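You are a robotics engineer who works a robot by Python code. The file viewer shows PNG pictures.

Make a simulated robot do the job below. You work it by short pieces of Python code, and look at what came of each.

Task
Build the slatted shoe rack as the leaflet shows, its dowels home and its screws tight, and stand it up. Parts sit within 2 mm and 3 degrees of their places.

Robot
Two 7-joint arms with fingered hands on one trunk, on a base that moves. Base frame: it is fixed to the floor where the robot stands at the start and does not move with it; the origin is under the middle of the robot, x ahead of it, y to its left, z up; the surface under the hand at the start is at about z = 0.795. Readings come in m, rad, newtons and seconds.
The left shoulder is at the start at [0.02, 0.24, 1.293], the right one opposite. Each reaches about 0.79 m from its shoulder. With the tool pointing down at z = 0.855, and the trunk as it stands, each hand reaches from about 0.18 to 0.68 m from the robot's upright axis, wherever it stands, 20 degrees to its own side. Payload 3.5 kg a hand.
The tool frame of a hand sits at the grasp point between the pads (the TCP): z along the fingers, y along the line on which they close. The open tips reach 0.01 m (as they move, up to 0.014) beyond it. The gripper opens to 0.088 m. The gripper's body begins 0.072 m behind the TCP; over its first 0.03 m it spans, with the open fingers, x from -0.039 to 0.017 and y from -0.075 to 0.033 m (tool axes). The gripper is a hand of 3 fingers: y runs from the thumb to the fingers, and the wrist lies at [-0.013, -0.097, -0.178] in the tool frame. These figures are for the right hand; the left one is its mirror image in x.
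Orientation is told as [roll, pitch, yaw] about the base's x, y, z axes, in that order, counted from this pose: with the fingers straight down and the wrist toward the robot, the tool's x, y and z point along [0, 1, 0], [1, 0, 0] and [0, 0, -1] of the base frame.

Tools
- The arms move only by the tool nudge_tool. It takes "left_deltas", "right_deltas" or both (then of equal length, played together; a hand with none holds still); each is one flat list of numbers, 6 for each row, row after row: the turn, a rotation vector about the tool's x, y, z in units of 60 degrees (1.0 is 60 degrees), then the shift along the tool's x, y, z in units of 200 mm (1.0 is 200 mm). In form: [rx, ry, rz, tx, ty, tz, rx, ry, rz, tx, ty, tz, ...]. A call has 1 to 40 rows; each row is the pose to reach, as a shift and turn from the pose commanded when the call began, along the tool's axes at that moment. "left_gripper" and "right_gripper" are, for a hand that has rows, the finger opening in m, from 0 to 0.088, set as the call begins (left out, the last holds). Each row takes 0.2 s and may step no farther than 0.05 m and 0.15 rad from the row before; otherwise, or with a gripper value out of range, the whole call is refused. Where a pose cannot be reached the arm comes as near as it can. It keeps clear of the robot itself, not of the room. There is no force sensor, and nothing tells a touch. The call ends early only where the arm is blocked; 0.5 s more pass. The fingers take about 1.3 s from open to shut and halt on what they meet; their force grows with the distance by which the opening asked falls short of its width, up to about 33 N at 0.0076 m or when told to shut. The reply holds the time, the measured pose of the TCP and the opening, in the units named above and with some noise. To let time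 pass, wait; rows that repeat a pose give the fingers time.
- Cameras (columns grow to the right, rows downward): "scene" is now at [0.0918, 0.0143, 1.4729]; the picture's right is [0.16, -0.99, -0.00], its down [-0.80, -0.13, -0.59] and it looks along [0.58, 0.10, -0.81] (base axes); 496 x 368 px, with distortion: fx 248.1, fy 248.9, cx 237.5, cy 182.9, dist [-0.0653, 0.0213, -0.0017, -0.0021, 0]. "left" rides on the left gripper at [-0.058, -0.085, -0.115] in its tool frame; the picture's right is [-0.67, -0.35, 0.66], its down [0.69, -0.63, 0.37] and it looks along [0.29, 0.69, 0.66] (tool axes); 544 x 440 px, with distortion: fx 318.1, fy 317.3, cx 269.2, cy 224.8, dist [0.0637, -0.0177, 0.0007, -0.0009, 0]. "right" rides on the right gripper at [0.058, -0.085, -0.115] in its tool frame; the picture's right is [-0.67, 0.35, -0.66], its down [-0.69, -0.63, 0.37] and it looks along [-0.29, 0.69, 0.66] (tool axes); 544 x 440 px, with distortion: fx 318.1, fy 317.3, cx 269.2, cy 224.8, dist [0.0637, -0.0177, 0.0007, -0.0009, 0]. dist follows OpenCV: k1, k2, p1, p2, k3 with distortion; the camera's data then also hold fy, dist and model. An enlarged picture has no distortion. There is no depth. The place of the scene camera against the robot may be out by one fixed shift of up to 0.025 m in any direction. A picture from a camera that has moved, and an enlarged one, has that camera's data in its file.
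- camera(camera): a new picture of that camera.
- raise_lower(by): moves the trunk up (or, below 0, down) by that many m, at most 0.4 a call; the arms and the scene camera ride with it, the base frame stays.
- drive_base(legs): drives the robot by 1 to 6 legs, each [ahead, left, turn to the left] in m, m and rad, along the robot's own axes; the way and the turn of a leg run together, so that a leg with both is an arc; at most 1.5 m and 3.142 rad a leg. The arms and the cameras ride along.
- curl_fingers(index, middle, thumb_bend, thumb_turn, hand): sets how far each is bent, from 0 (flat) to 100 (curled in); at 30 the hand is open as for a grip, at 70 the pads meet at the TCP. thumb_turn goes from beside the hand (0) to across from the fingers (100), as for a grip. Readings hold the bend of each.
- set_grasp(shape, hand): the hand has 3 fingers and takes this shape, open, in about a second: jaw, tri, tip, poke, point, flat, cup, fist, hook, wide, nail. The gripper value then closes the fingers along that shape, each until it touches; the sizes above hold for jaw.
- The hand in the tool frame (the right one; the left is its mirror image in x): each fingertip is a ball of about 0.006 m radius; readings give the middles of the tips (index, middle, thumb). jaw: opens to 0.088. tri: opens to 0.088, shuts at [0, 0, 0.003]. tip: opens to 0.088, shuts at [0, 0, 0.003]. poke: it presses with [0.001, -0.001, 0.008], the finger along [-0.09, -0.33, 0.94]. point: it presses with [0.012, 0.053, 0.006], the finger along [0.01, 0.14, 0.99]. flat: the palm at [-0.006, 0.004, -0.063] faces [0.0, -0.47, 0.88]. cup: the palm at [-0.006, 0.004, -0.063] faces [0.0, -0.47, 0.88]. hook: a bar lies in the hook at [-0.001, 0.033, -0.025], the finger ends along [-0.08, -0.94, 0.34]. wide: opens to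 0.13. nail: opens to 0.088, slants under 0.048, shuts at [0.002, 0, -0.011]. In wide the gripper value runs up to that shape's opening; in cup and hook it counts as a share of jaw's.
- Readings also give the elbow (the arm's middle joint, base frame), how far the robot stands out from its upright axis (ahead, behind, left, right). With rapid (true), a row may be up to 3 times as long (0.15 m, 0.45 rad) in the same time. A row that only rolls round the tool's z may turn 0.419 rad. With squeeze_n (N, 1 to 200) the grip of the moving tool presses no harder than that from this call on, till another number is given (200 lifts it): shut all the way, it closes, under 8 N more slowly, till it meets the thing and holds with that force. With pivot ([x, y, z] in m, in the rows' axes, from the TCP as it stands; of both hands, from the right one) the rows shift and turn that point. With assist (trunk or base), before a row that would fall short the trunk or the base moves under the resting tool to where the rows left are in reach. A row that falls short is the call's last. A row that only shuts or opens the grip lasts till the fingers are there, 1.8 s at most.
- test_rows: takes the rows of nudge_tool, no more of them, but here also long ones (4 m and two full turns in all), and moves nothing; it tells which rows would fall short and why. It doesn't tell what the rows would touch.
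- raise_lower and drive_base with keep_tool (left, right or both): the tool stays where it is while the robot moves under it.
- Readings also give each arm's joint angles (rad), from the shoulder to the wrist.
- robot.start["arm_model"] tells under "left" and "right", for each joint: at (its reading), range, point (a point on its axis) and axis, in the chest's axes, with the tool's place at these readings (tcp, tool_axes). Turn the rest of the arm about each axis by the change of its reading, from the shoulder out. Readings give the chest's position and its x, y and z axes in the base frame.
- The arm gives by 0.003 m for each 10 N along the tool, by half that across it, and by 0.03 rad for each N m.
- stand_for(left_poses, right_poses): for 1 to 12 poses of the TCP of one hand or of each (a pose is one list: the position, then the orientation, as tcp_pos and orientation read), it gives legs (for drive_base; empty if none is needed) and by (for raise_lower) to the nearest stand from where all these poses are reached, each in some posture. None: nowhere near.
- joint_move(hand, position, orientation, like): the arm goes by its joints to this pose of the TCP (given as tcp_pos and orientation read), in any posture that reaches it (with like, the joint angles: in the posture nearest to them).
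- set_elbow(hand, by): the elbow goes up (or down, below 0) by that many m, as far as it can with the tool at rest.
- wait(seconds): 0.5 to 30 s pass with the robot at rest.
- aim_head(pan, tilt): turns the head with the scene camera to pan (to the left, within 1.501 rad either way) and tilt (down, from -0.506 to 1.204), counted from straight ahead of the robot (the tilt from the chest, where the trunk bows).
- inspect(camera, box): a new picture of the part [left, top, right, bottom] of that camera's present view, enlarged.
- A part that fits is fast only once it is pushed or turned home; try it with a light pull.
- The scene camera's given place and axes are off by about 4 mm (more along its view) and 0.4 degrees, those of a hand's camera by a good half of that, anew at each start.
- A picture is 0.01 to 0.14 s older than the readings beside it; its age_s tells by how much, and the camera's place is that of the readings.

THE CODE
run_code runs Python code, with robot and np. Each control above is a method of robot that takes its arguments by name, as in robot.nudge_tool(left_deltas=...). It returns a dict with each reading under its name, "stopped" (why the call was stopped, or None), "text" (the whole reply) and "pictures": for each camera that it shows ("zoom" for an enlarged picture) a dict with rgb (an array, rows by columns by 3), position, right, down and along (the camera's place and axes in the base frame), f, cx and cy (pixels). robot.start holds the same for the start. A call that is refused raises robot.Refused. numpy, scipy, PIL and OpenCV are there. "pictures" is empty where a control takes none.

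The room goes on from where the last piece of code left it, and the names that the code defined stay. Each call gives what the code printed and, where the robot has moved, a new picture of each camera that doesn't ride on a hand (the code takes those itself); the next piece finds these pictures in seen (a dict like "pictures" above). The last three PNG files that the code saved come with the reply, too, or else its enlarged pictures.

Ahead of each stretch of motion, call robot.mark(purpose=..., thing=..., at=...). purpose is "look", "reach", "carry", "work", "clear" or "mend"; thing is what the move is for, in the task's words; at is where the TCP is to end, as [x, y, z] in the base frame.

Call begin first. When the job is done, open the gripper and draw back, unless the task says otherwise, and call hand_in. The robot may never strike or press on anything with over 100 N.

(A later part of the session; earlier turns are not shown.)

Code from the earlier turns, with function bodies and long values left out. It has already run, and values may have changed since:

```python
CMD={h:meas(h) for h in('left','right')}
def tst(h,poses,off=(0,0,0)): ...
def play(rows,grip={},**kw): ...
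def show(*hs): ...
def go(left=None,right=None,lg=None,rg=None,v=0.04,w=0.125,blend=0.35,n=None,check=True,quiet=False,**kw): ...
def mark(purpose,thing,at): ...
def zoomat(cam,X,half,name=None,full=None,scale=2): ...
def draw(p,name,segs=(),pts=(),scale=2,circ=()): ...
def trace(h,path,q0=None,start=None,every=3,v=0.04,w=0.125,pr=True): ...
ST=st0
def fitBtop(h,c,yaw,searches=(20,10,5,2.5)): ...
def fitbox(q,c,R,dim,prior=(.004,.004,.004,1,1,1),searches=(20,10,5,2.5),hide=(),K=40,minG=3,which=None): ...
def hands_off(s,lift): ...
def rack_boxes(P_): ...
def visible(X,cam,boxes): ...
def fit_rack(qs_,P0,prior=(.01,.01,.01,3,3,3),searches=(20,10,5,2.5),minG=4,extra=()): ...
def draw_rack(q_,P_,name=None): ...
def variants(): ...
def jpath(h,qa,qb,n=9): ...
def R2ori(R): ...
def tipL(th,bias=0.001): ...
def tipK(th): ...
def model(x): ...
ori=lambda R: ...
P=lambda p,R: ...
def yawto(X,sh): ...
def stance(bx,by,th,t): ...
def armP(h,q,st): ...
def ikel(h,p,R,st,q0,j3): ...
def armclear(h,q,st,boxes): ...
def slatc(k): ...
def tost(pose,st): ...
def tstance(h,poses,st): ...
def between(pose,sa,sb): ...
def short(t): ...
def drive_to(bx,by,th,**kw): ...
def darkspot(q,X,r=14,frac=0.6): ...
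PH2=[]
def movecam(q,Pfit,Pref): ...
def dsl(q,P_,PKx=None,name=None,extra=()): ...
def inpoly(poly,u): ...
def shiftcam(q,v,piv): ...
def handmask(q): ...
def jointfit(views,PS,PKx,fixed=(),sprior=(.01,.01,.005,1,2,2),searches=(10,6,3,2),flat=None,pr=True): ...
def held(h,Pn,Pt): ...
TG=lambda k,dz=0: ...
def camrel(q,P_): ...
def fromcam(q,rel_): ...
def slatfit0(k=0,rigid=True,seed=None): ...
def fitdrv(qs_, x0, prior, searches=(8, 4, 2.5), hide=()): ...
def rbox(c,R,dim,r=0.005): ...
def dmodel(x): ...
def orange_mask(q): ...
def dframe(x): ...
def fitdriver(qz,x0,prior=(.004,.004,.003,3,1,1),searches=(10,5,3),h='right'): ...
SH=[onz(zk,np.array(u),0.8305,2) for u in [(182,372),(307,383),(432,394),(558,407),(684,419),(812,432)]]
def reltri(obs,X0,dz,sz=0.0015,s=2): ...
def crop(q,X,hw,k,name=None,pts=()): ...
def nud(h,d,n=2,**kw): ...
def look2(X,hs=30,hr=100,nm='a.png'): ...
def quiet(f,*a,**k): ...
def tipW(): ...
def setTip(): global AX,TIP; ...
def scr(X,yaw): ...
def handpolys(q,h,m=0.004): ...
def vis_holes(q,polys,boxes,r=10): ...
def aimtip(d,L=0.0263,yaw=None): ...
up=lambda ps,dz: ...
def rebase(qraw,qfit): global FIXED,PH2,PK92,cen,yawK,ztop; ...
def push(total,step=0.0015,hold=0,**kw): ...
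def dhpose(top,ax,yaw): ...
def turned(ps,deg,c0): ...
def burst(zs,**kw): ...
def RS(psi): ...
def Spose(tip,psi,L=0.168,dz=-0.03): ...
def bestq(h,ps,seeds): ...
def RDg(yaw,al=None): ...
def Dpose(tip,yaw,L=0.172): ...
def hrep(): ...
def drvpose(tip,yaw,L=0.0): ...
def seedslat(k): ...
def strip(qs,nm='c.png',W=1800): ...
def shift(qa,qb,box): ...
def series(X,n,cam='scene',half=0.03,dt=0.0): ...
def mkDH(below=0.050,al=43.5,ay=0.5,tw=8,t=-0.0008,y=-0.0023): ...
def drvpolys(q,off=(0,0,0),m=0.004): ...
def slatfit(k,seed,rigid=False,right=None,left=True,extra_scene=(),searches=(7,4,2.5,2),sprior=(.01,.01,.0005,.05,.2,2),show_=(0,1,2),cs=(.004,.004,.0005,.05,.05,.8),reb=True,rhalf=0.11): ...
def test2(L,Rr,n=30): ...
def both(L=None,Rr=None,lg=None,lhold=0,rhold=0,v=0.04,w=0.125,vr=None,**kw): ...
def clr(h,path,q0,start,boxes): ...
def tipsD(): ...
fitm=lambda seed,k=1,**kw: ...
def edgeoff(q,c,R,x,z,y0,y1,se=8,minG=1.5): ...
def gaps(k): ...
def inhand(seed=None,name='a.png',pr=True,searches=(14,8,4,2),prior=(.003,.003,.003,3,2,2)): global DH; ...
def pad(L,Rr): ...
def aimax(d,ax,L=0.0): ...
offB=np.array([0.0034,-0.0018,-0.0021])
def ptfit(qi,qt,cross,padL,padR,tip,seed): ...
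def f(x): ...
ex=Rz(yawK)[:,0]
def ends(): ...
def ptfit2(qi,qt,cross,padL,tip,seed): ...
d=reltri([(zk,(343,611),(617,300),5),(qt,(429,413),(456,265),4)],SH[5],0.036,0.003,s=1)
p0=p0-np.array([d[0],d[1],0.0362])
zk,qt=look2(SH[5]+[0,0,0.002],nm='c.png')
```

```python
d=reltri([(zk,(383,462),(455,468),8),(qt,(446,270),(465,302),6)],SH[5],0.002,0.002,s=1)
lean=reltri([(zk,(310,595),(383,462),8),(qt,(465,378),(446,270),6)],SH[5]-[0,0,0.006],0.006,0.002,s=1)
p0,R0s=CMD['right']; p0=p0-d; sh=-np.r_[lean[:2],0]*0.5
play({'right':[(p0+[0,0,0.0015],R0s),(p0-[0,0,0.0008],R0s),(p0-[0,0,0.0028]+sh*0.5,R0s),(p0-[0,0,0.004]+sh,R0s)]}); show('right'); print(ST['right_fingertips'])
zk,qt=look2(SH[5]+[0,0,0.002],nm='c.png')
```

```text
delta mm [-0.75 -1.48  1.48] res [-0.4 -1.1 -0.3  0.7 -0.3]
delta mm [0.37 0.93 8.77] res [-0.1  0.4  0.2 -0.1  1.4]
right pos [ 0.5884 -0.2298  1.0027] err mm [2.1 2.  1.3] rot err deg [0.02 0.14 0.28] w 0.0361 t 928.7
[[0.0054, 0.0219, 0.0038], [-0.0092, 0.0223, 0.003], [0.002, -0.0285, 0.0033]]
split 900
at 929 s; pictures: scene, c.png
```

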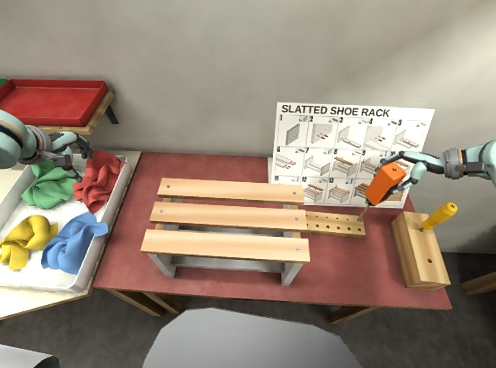

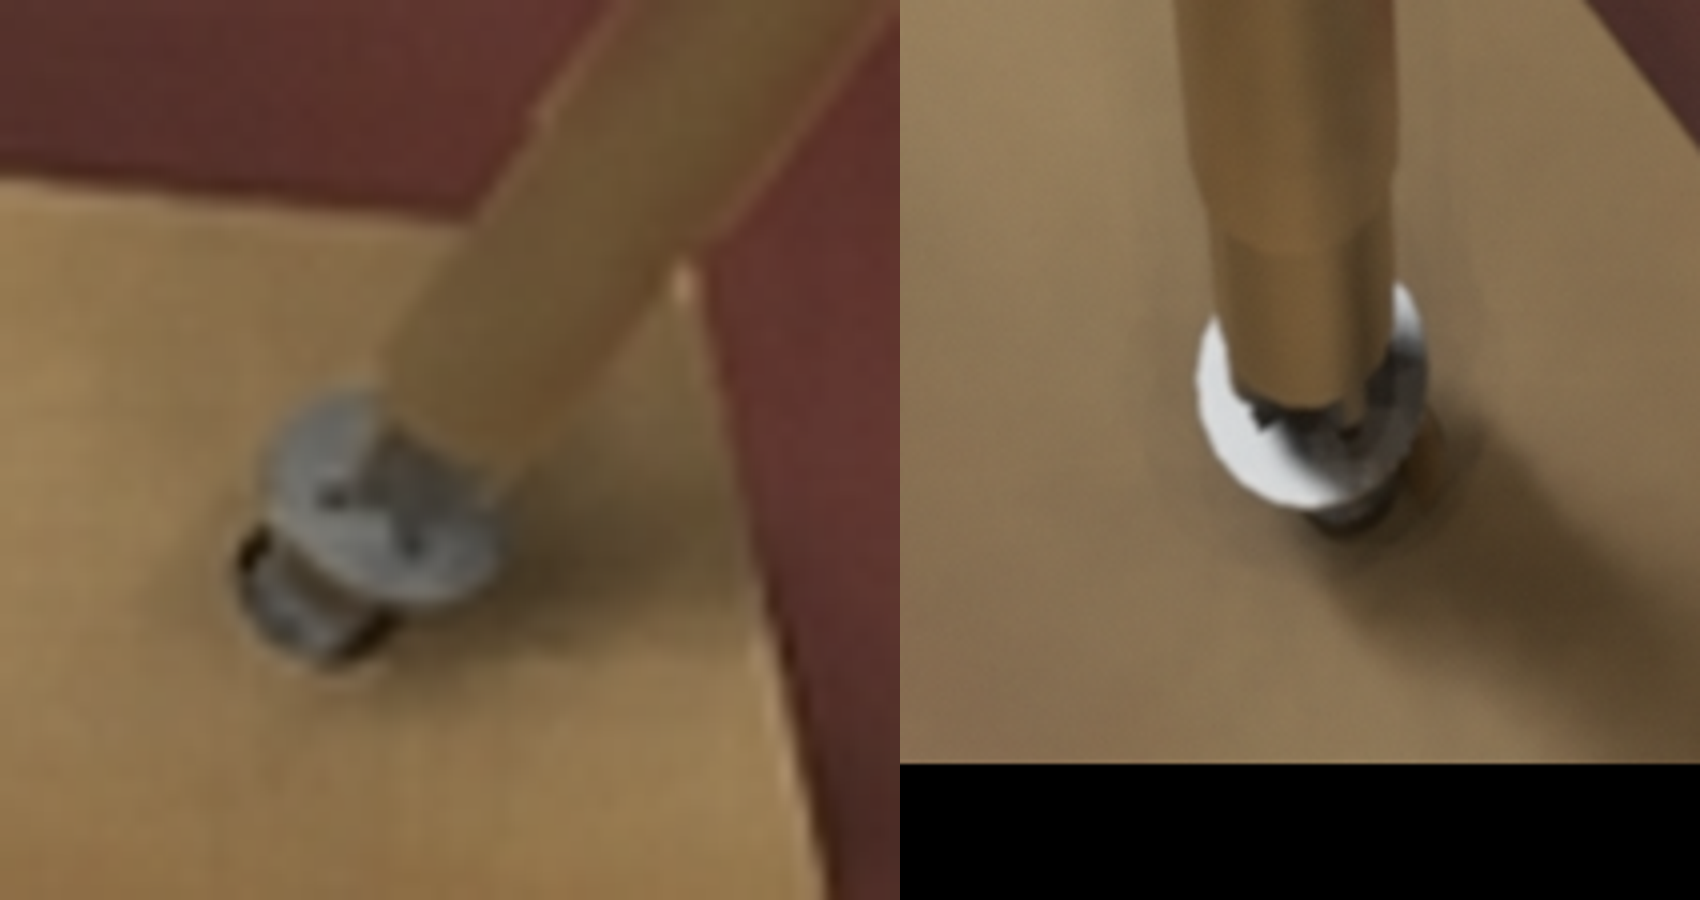

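```python
p0=p0+sh
mark('carry','screw 6 (lift it out of the block on the bit)',p0+[0,0,0.036])
burst([4.3,1,-5])
zk,qt=look2(SH[5]+[0,0,0.003],nm='c.png')
```

```text
right pos [ 0.5864 -0.2308  1.0108] err mm [0.1 1.  0.4] rot err deg [-0.03  0.12  0.22] w 0.0357 t 930.4
[[0.0039, 0.0217, 0.0034], [-0.0098, 0.0215, 0.0034], [-0.0019, -0.0286, 0.0014]]
split 900
at 930 s; pictures: scene, c.png
```

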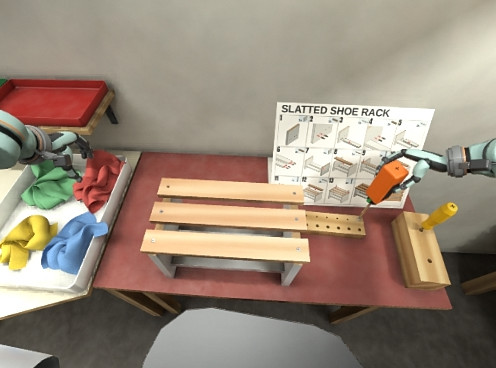

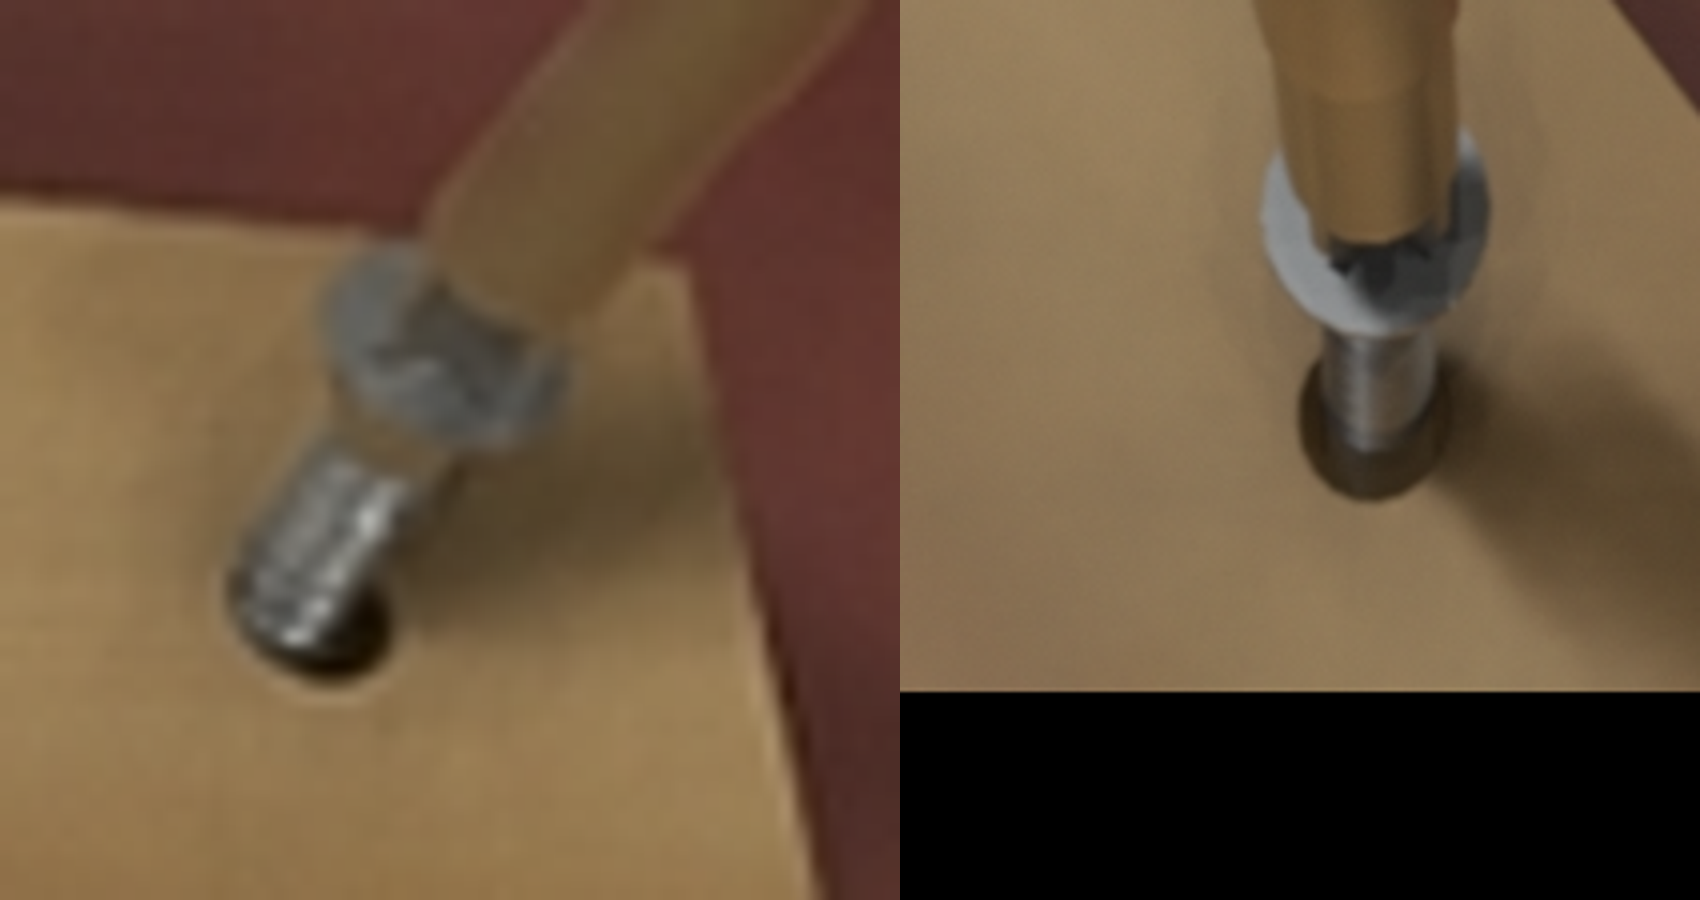

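```python
HA0=np.r_[PH2[2][:2],0.9812]+ex*0.003
q=zoomat('scene',HA0,0.03); q=crop(q,HA0,40,10); draw(q,'a.png',pts=[HA0],scale=1)
qi=inhand(searches=(10,5,3,2),name='b.png'); hrep()
p,R=CMD['right']; offA=np.array([0.0095,-0.006,-0.006])
lift=[(p+[-0.0004,-0.0006,z],R) for z in (0.008,0.018,0.03)]
keep=CMD['right']; CMD['right']=lift[-1]
path=[drvpose(SH[5]+offB+[0.0,0.012,0.14],22),drvpose((0.585,-0.14,1.035),27),drvpose((0.59,0.02,1.05),33),drvpose((0.615,0.21,1.043),39),drvpose(HA0+offA+[0,0,0.012],40,0.0263)]
qe,rows=trace('right',path,every=3,v=0.032); CMD['right']=keep
print(tst('right',lift+rows+[up(rows[-1],-0.025),up(rows[-1],-0.055)]))
```

```text
inliers [[(125, 126), (28, 28)]]
930.4 pinch below top 49.2 off t,y [-2.1 -4. ] alpha 45.12 ay 0.98 twist 0.4 tip [-126.1   -1.   124.5] world tilt [ 0.36 -0.95]
0 [ 0.586 -0.232  1.051] [ 0.61  0.94 -0.42  1.33  2.35 -1.47  0.24] elbow [ 0.26 -0.37  1.16] 
3 [ 0.585 -0.221  1.135] [ 0.72  1.04 -0.43  1.43  2.46 -1.54  0.42] elbow [ 0.27 -0.38  1.2 ] 
6 [ 0.588 -0.152  1.199] [ 0.88  1.02 -0.49  1.56  2.45 -1.53  0.62] elbow [ 0.3  -0.37  1.23] 
9 [ 0.591 -0.06   1.219] [ 1.02  0.89 -0.59  1.66  2.33 -1.44  0.77] elbow [ 0.34 -0.35  1.23] 
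12 [0.596 0.036 1.225] [ 1.14  0.71 -0.69  1.65  2.19 -1.36  0.88] elbow [ 0.39 -0.3   1.24] 
15 [0.607 0.131 1.223] [ 1.26  0.47 -0.78  1.51  2.07 -1.3   0.91] elbow [ 0.43 -0.23  1.24] 
18 [0.619 0.225 1.214] [ 1.37  0.21 -0.84  1.25  2.   -1.24  0.84] elbow [ 0.45 -0.15  1.25] 
21 [0.625 0.277 1.191] [ 1.41  0.04 -0.85  1.05  1.95 -1.19  0.74] elbow [ 0.45 -0.09  1.25] 
max joint step 0.1
every row is in reach
at 930 s; pictures: scene, a.png
```

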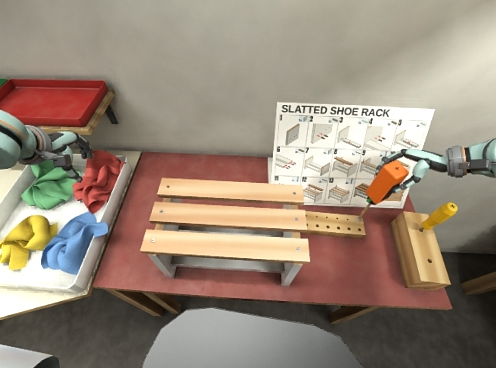

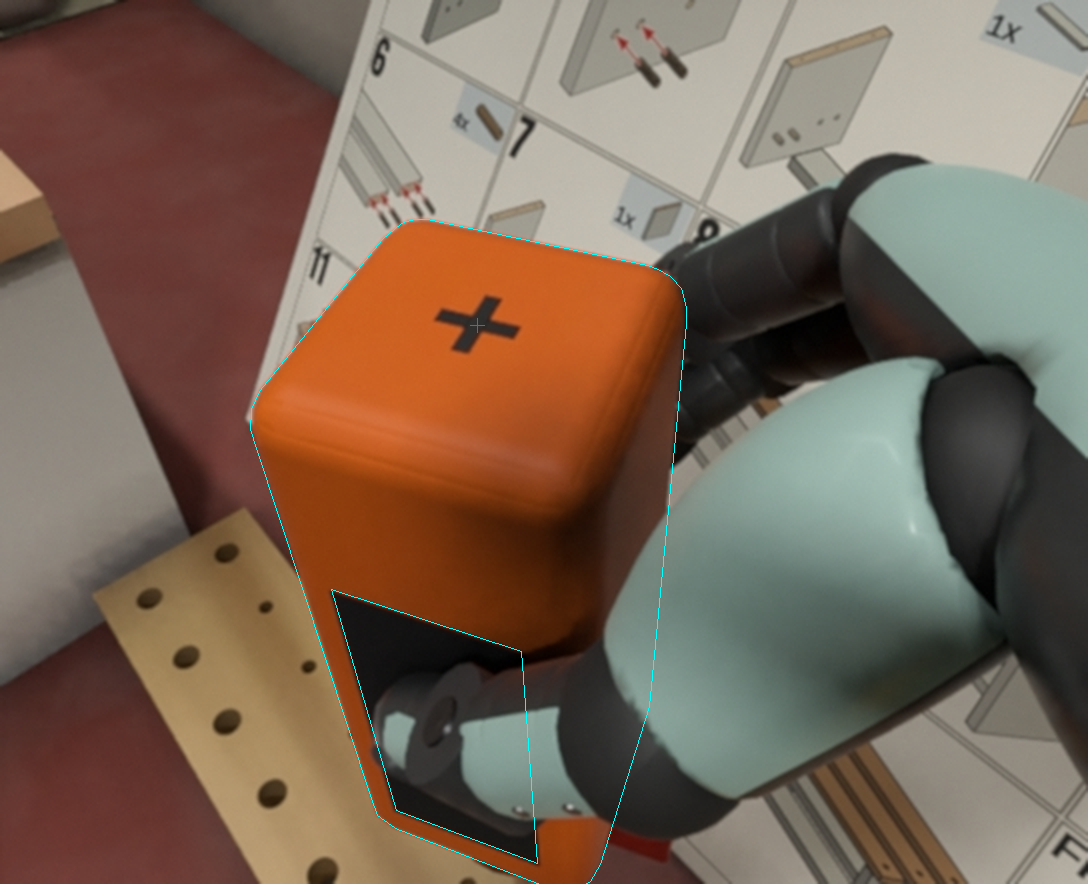

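```python
mark('carry','screw 6 to the left hole of the rear slat',path[-1][0])
play({'right':lift+rows}); show('right'); print(ST['right_fingertips'])
qi=inhand(searches=(10,5,3,2)); hrep(); zk,qt=look2(HA0+[0,0,0.008],hs=60,hr=200,nm='c.png')
```

```text
right pos [0.6248 0.2762 1.1915] err mm [-0.2 -0.4  0.8] rot err deg [0.21 0.24 0.26] w 0.035 t 936.5
[[0.005, 0.0218, 0.0034], [-0.0098, 0.0215, 0.0034], [0.0007, -0.0279, 0.0031]]
  inliers [[(120, 124), (30, 30)]]
936.5 pinch below top 48.5 off t,y [-1.7 -4.1] alpha 44.41 ay 0.39 twist 0.0 tip [-124.7   -2.9  126.8] world tilt [-0.91  0.17]
split 960
at 937 s; pictures: scene, a.png, c.png
```

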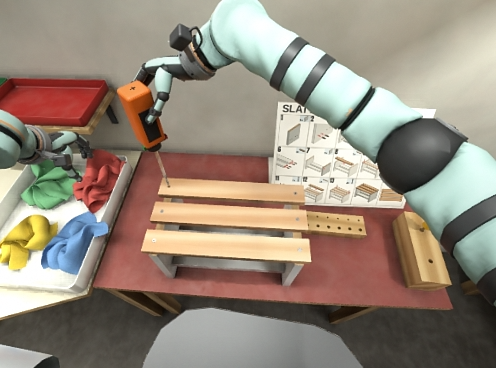

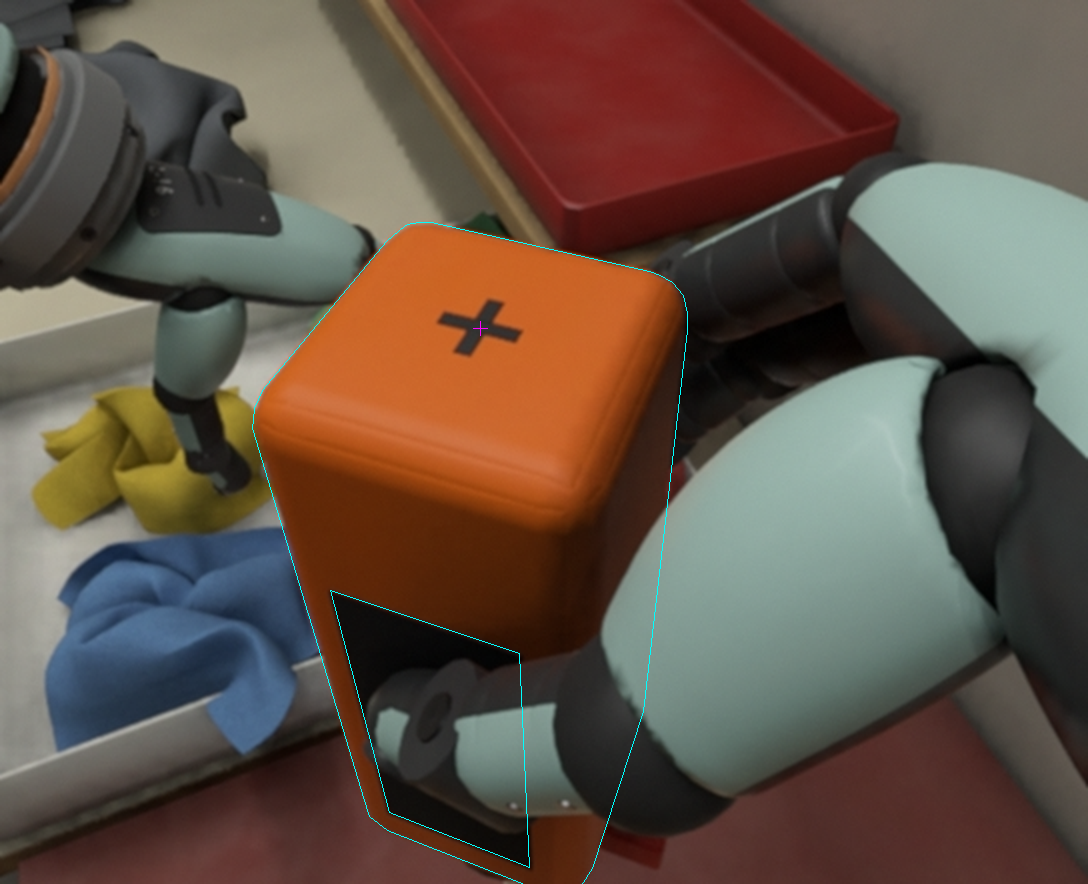

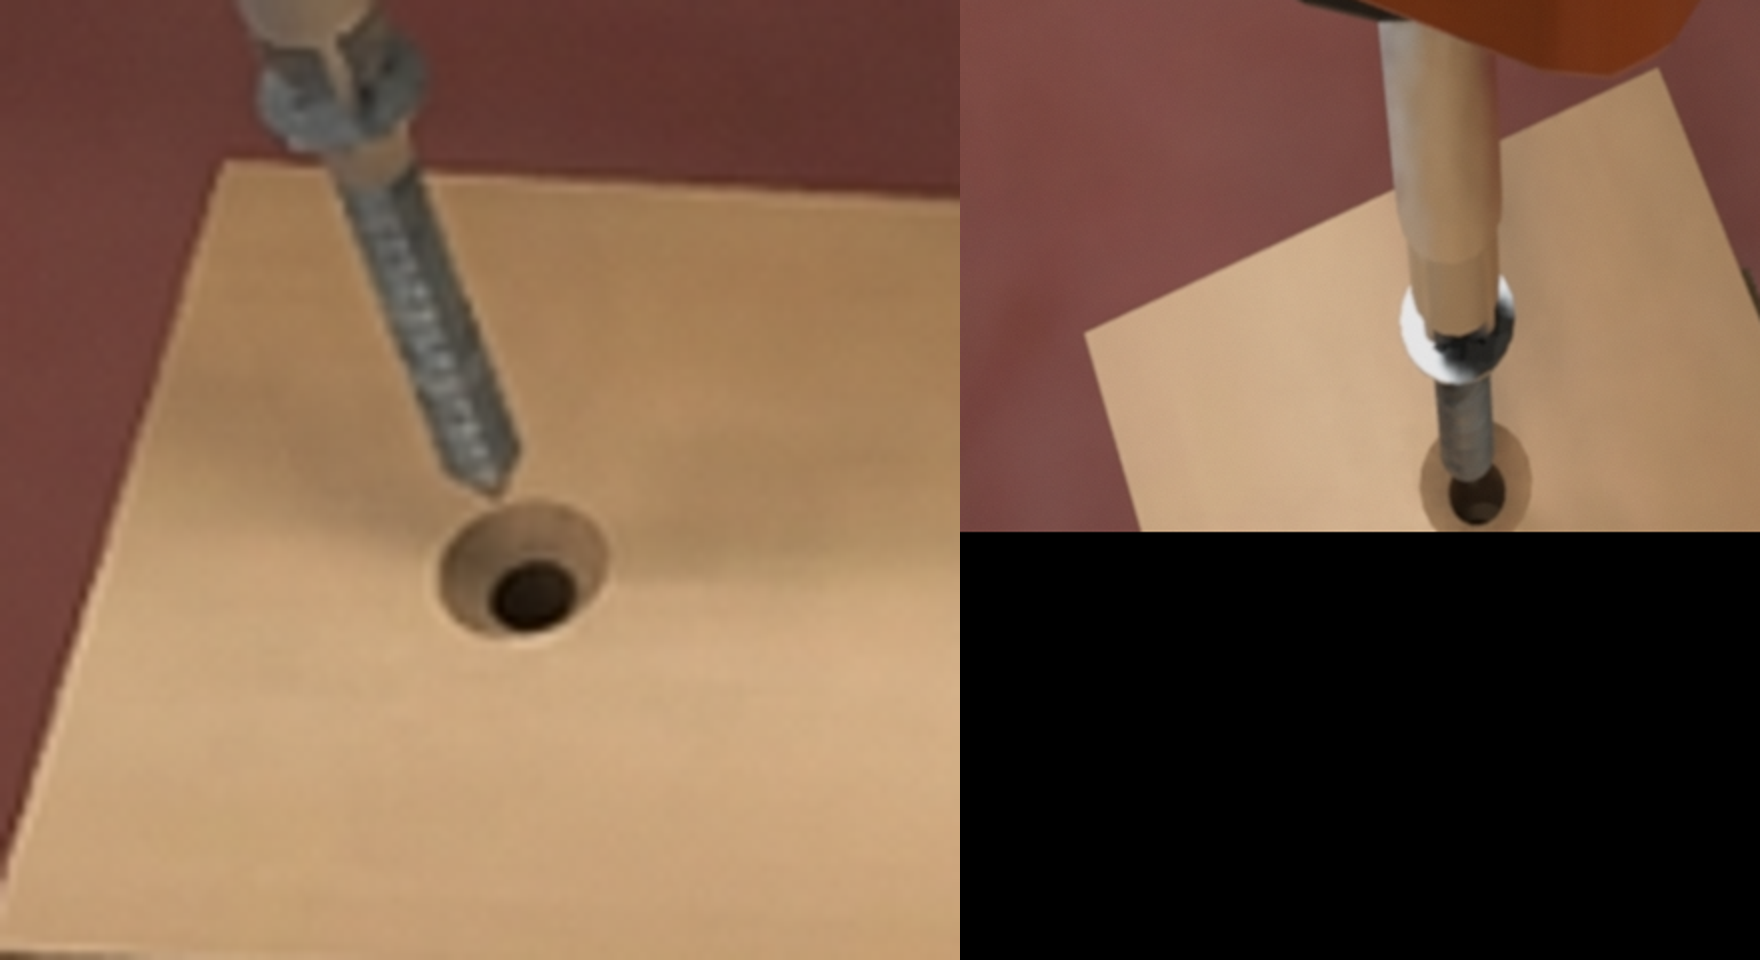

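```python
d=reltri([(zk,(523,567),(492,488),5),(qt,(1475-960,483),(1467-960,464),4)],HA0,0.008,0.004,s=1)
Pr=aimtip([-d[0],-d[1],-d[2]+0.0015],0.0263)
go(right=[Pr],n=3); print(ST['right_fingertips'])
zk,qt=look2(HA0+[0.002,-0.003,0.0],hs=36,hr=120,nm='c.png')
```

```text
delta mm [-0.65 -0.36  7.64] res [ 0.4 -0.  -0.3 -0.3 -0.1]
right pos [0.6202 0.2781 1.1849] err mm [-2.2  0.6  0.3] rot err deg [0.26 0.31 0.39] w 0.035 t 937.4
[[0.005, 0.0218, 0.0034], [-0.0098, 0.0215, 0.0034], [0.0007, -0.0279, 0.0031]]
split 864
at 937 s; pictures: scene, c.png
```

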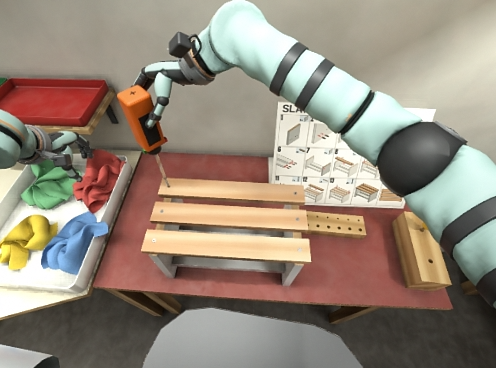

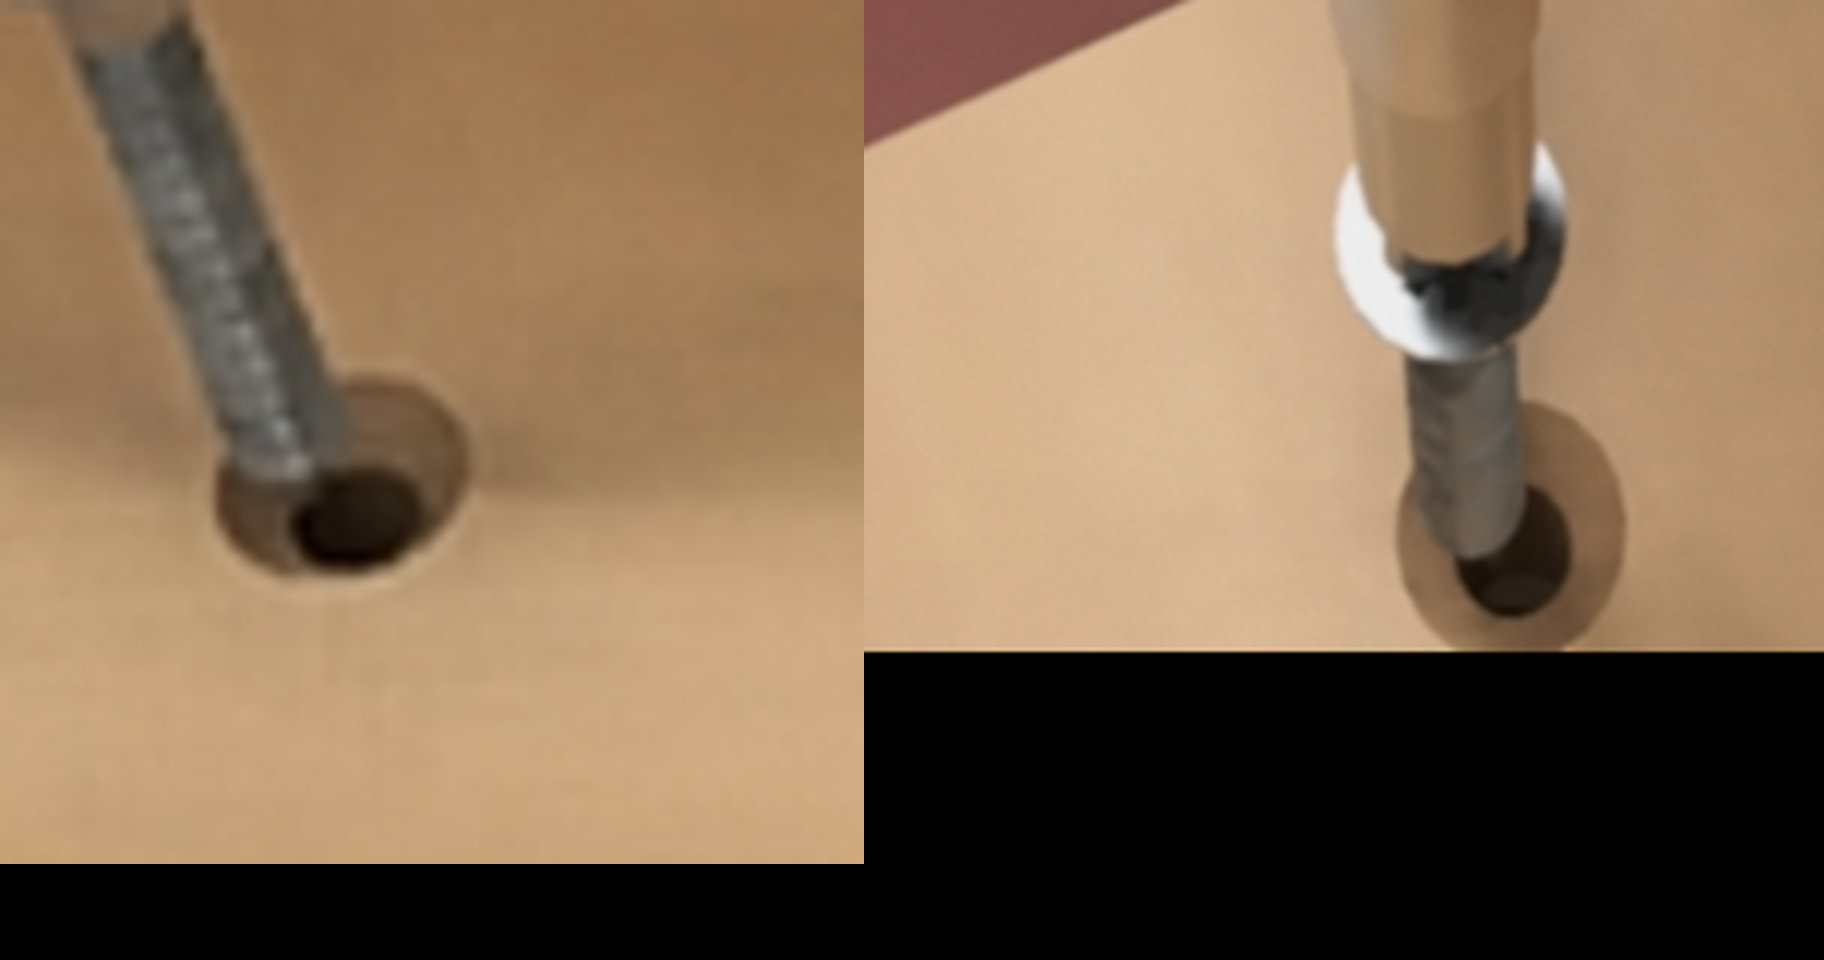

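```python
d=reltri([(zk,(343,474),(297,470),6),(qt,(1510-864,528),(1470-864,522),4)],HA0,0.0015,0.002,s=1)
p0,R0s=CMD['right']; p0=p0-d
mark('carry','screw 6 into the left hole of the rear slat',p0-[0,0,0.014])
burst([-1.2,1,4.5])
zk,qt=look2(HA0+[0.002,-0.003,0.0],hs=36,hr=120,nm='c.png')
```

```text
delta mm [-1.45  0.49  2.27] res [ 1.7  0.1 -0.7 -0.9  0.4]
right pos [0.6218 0.2782 1.178 ] err mm [-2.   1.2  0.2] rot err deg [0.26 0.31 0.39] w 0.035 t 938.5
[[0.005, 0.0218, 0.0034], [-0.0098, 0.0215, 0.0034], [0.0007, -0.0279, 0.0031]]
split 864
at 938 s; pictures: scene, c.png
```

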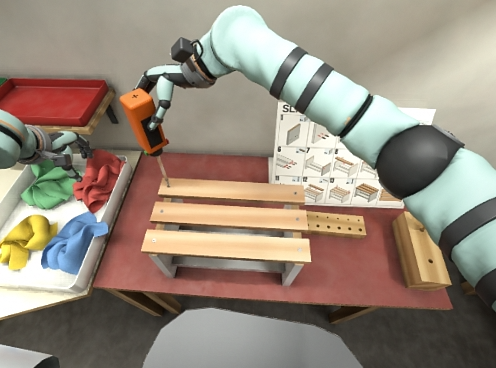

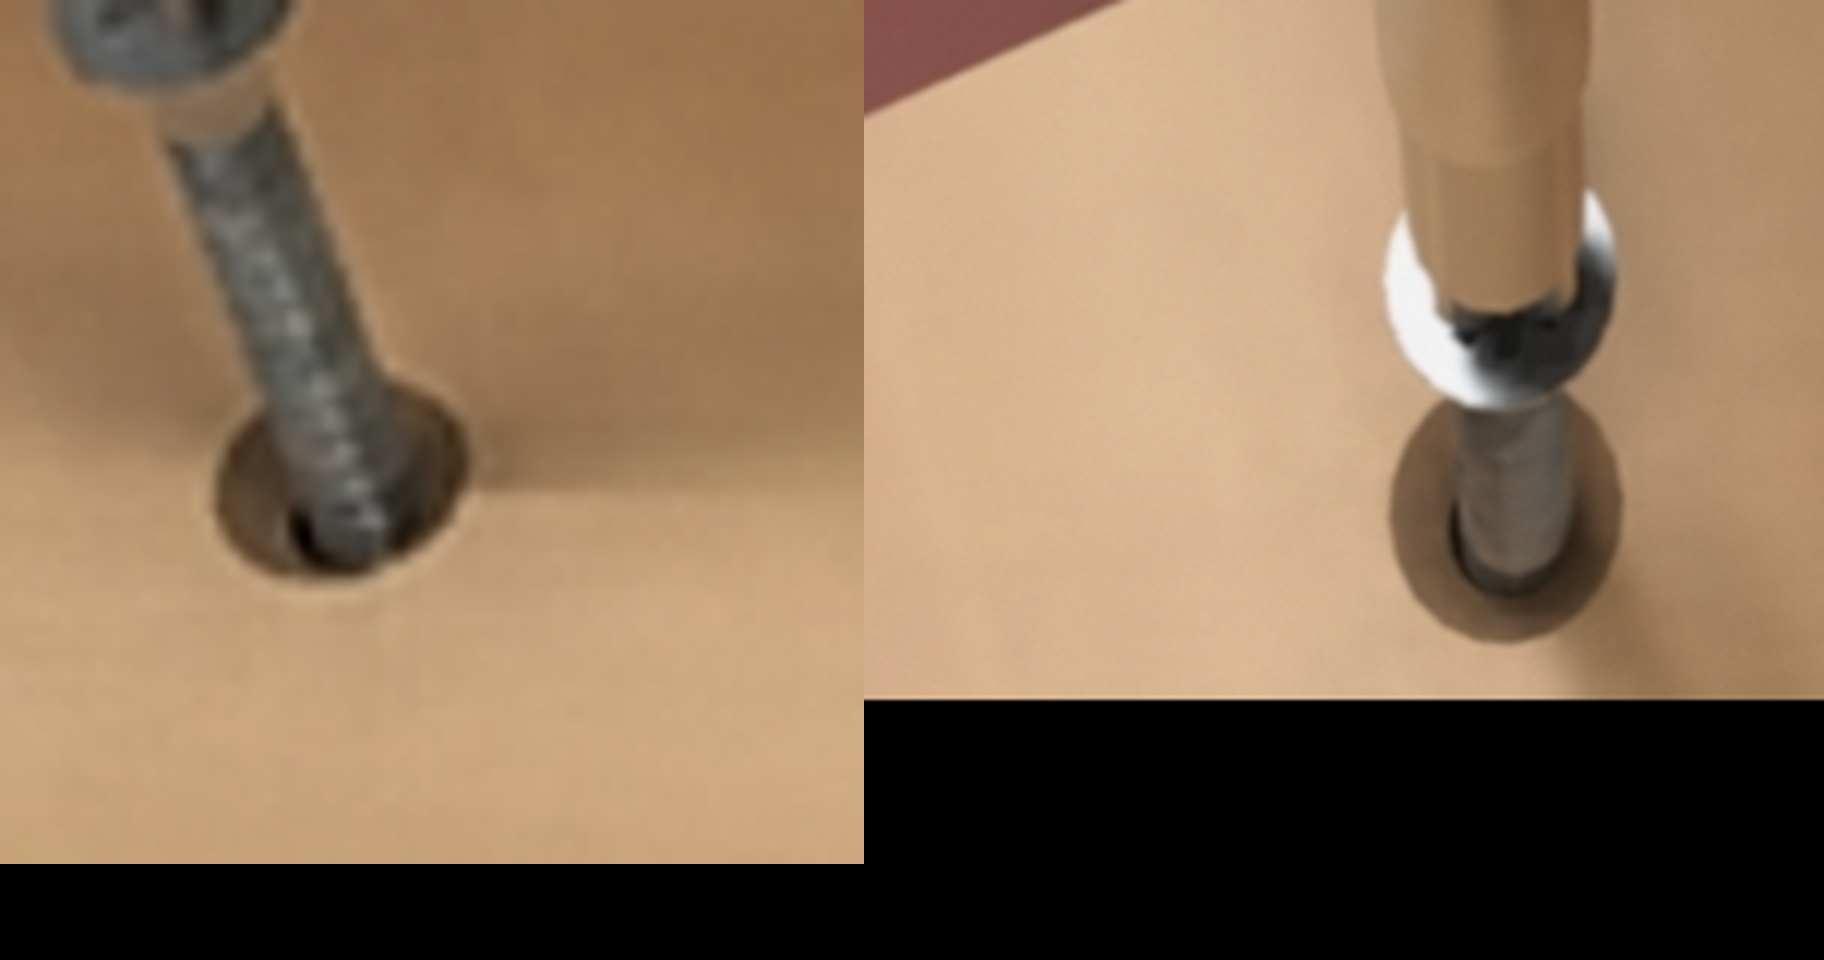

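```python
p0=p0+[-0.0002,0.0001,0]
burst([8,11.5,14])
zk,qt=look2(HA0+[0.002,-0.003,0.003],hs=36,hr=120,nm='c.png'); qi=inhand(searches=(10,5,3,2)); hrep()
```

```text
right pos [0.622  0.2779 1.1686] err mm [-1.6  0.8  0.3] rot err deg [0.19 0.39 0.39] w 0.0355 t 939.6
[[0.005, 0.0218, 0.0034], [-0.0098, 0.0215, 0.0034], [0.0007, -0.0279, 0.0031]]
split 864
  inliers [[(105, 115), (28, 28)]]
939.6 pinch below top 48.6 off t,y [-2.  -4.3] alpha 44.28 ay 0.76 twist 0.2 tip [-124.6   -2.   126.8] world tilt [0.2  0.33]
at 940 s; pictures: scene, c.png, a.png
```

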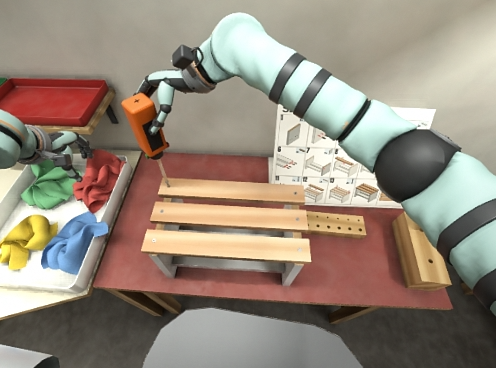

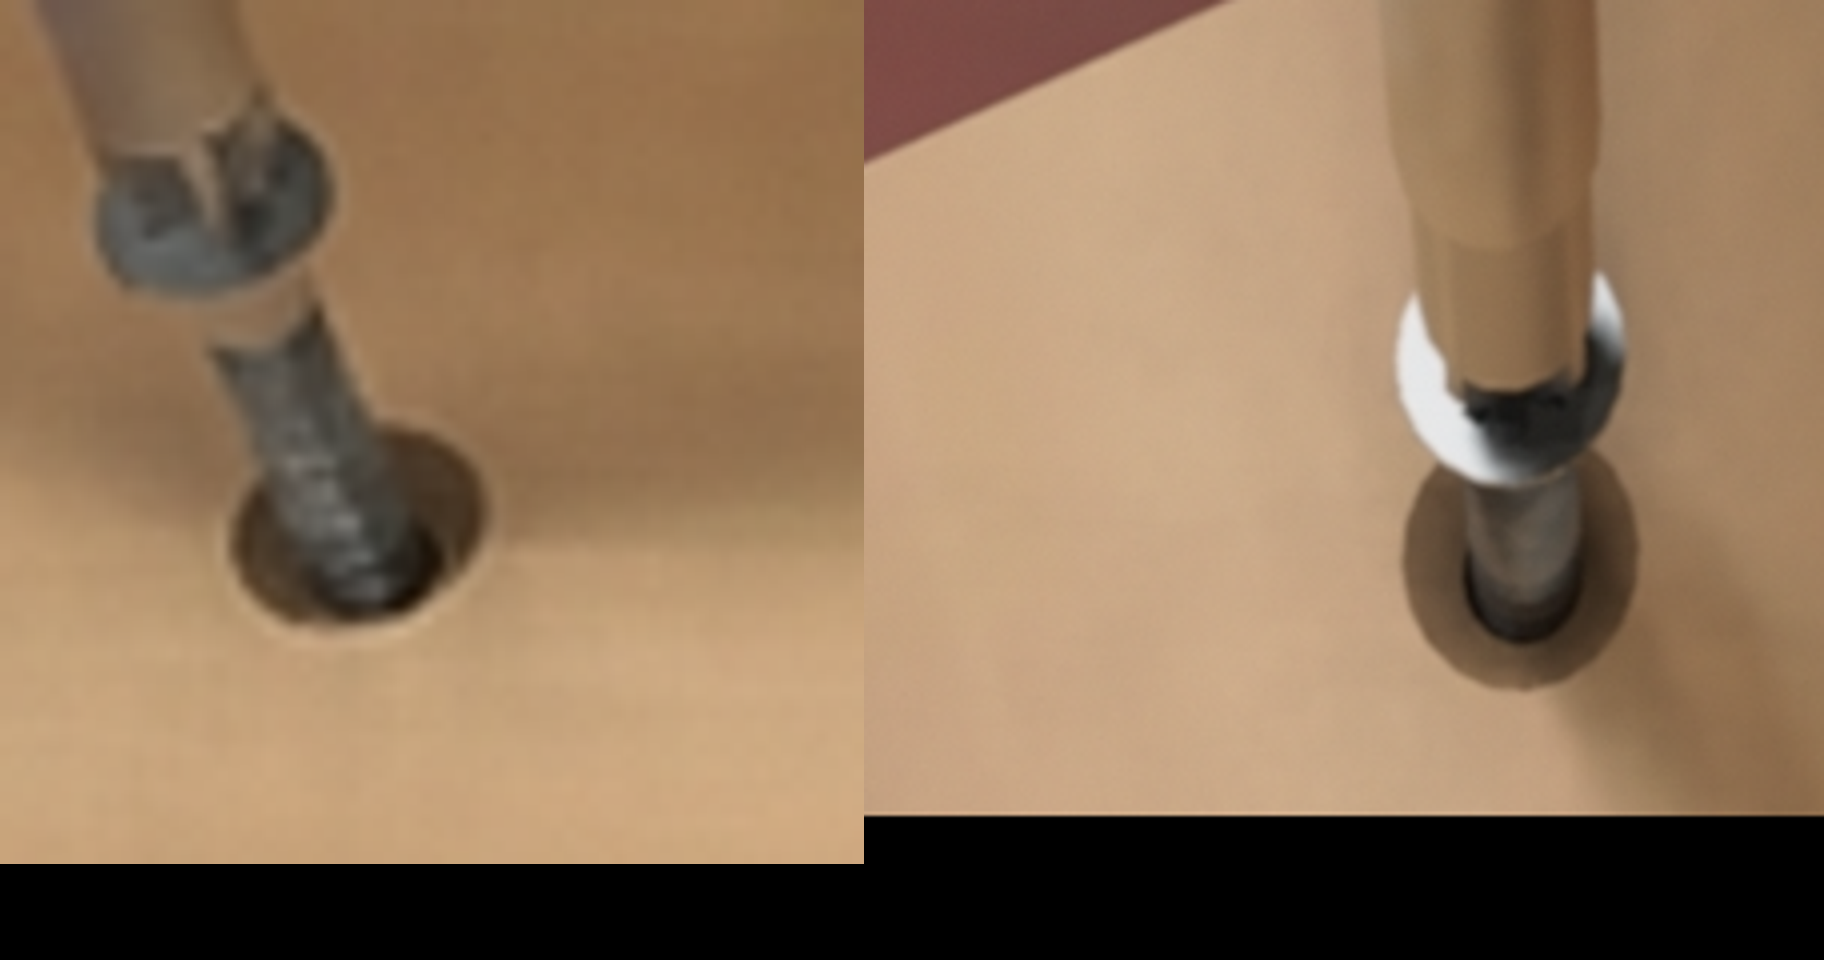

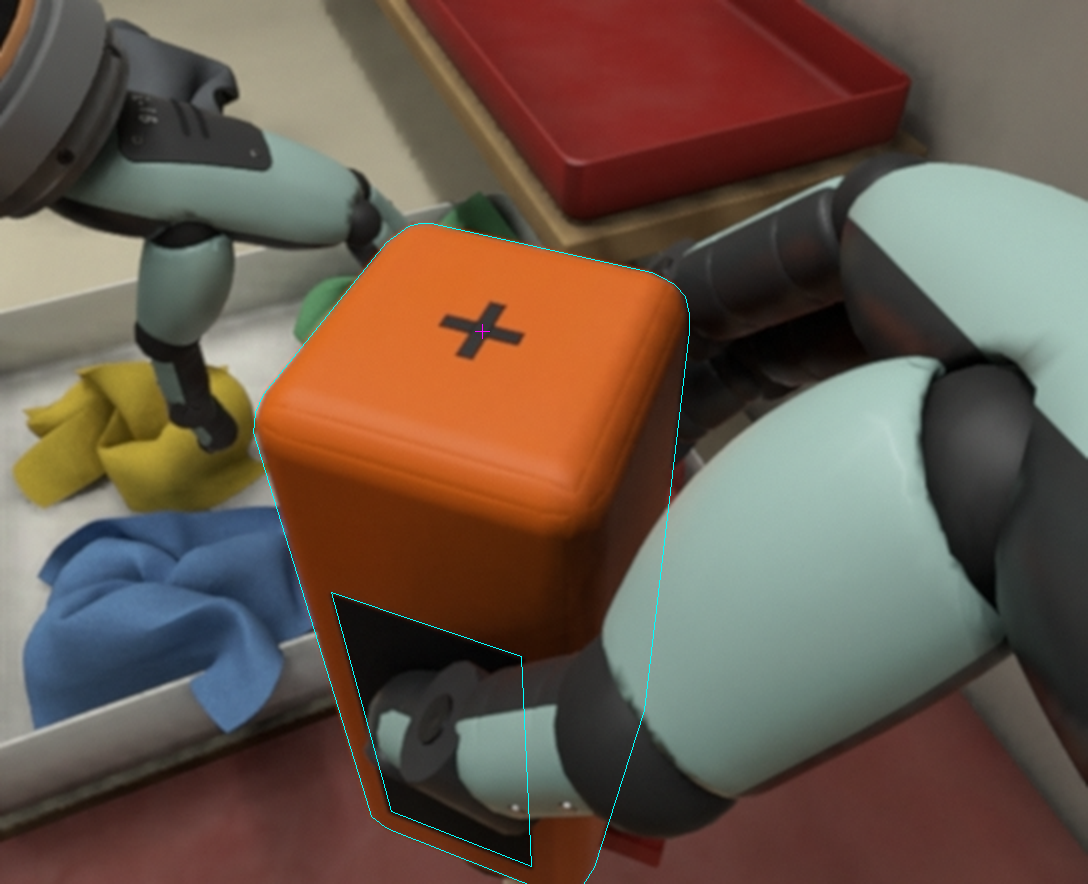

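```python
e=reltri([(zk,(360,525),(213,205),6),(qt,(1520-864,560),(1510-864,358),4)],HA0,0.015,0.003,s=1)
p0,R0s=CMD['right']; p0=p0-np.r_[e[:2],0]*0.8+[-0.0002,0.0002,0]
mark('work','drive screw 6 into the rear slat and side panel',p0-[0,0,0.02])
burst([0,1,3,5,7,8,8.5,9,9.35,9.7,10.05,10.4,10.75,11.1],squeeze_n=200)
zk,qt=look2(HA0+[0.002,-0.003,0.003],hs=36,hr=120,nm='c.png')
```

```text
delta mm [ 0.67  1.07 17.3 ] res [-0.4  0.1  0.2  0.2  0.8]
right pos [0.62   0.2767 1.1623] err mm [-2.9  0.2  5.1] rot err deg [0.43 0.37 0.45] w 0.0352 t 942.7
[[0.006, 0.022, 0.0034], [-0.0086, 0.0216, 0.0025], [0.0008, -0.0282, 0.0024]]
split 864
at 943 s; pictures: scene, c.png
```

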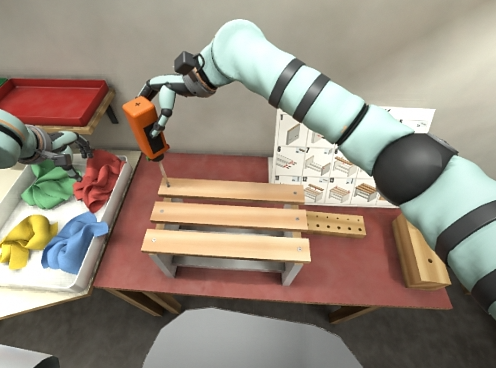

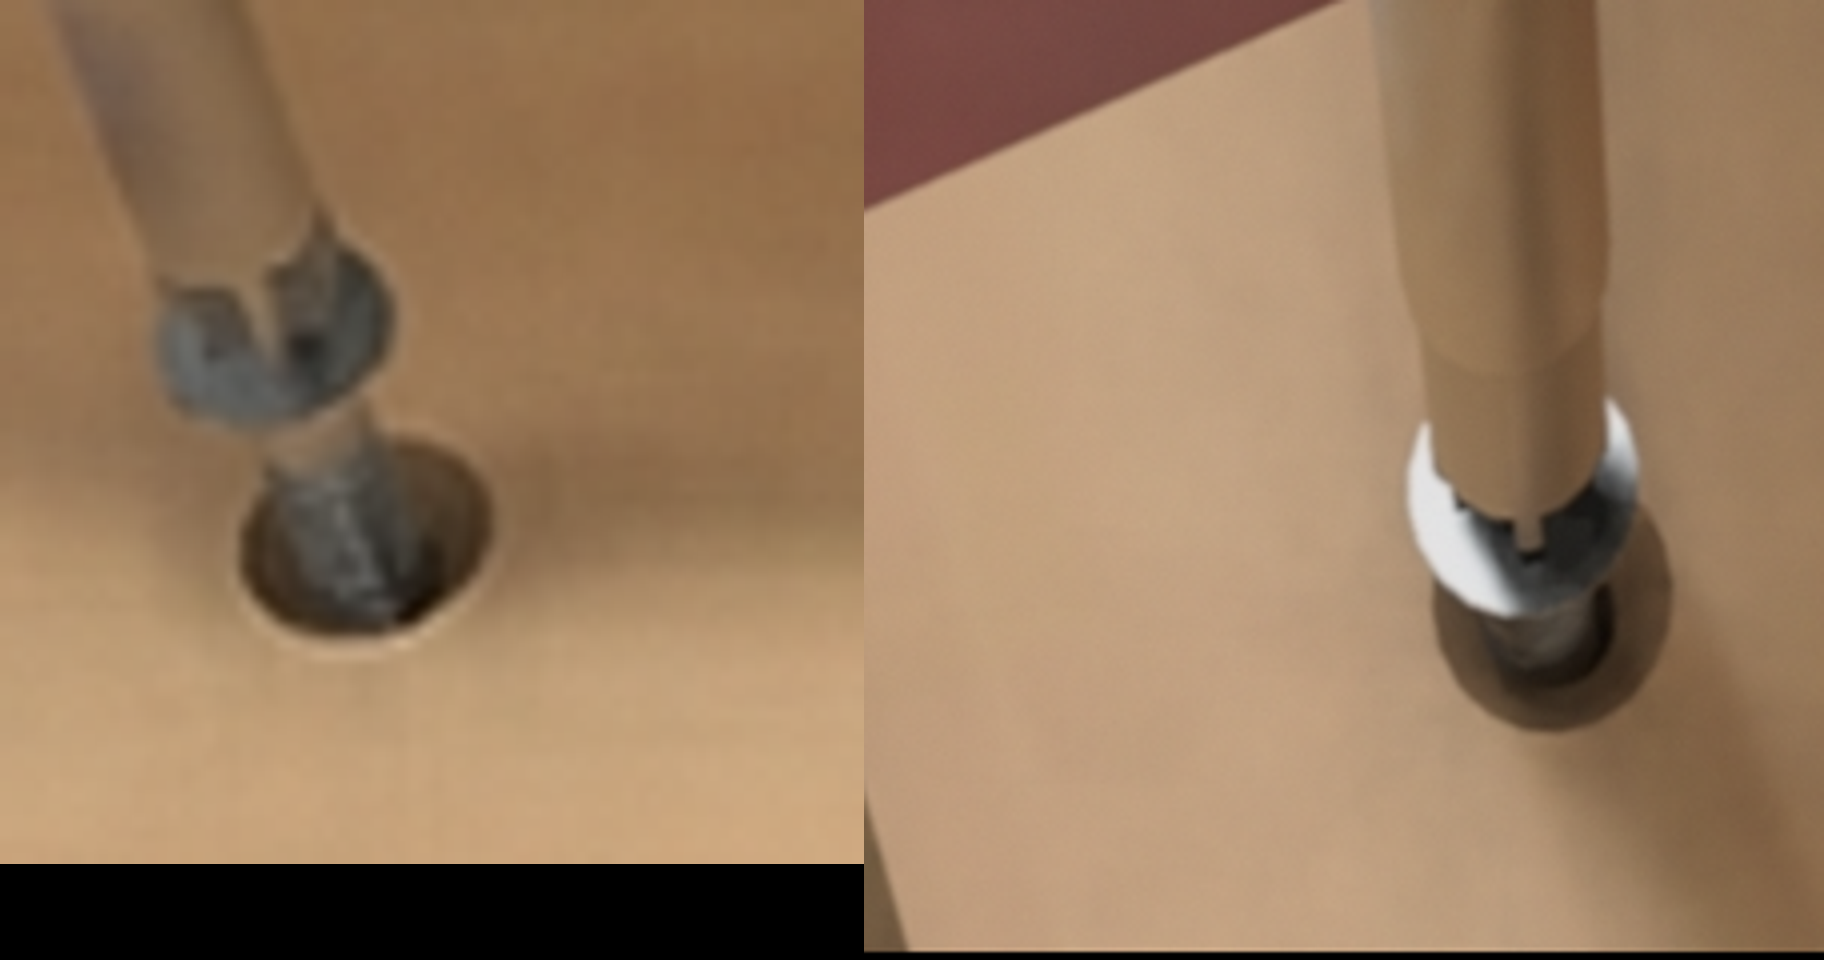

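```python
e=reltri([(zk,(367,537),(275,332),6),(qt,(1553-864,603),(1523-864,487),4)],HA0,0.0115,0.003,s=1)
p0=p0+[0.0004,0,0]
burst(list(np.arange(11.45,25.1,0.35)))
zk,qt=look2(HA0+[0.002,-0.003,0.003],hs=36,hr=120,nm='c.png')
```

```text
delta mm [-0.73  0.16 12.73] res [-0.5  0.   0.2  0.2  0.4]
right pos [0.6212 0.2774 1.1521] err mm [-2.1  0.9  8.9] rot err deg [0.45 0.09 0.68] w 0.0362 t 954.9
[[0.0054, 0.0202, 0.0025], [-0.008, 0.0229, 0.0033], [0.0006, -0.0262, 0.0019]]
split 864
at 956 s; pictures: scene, c.png
```

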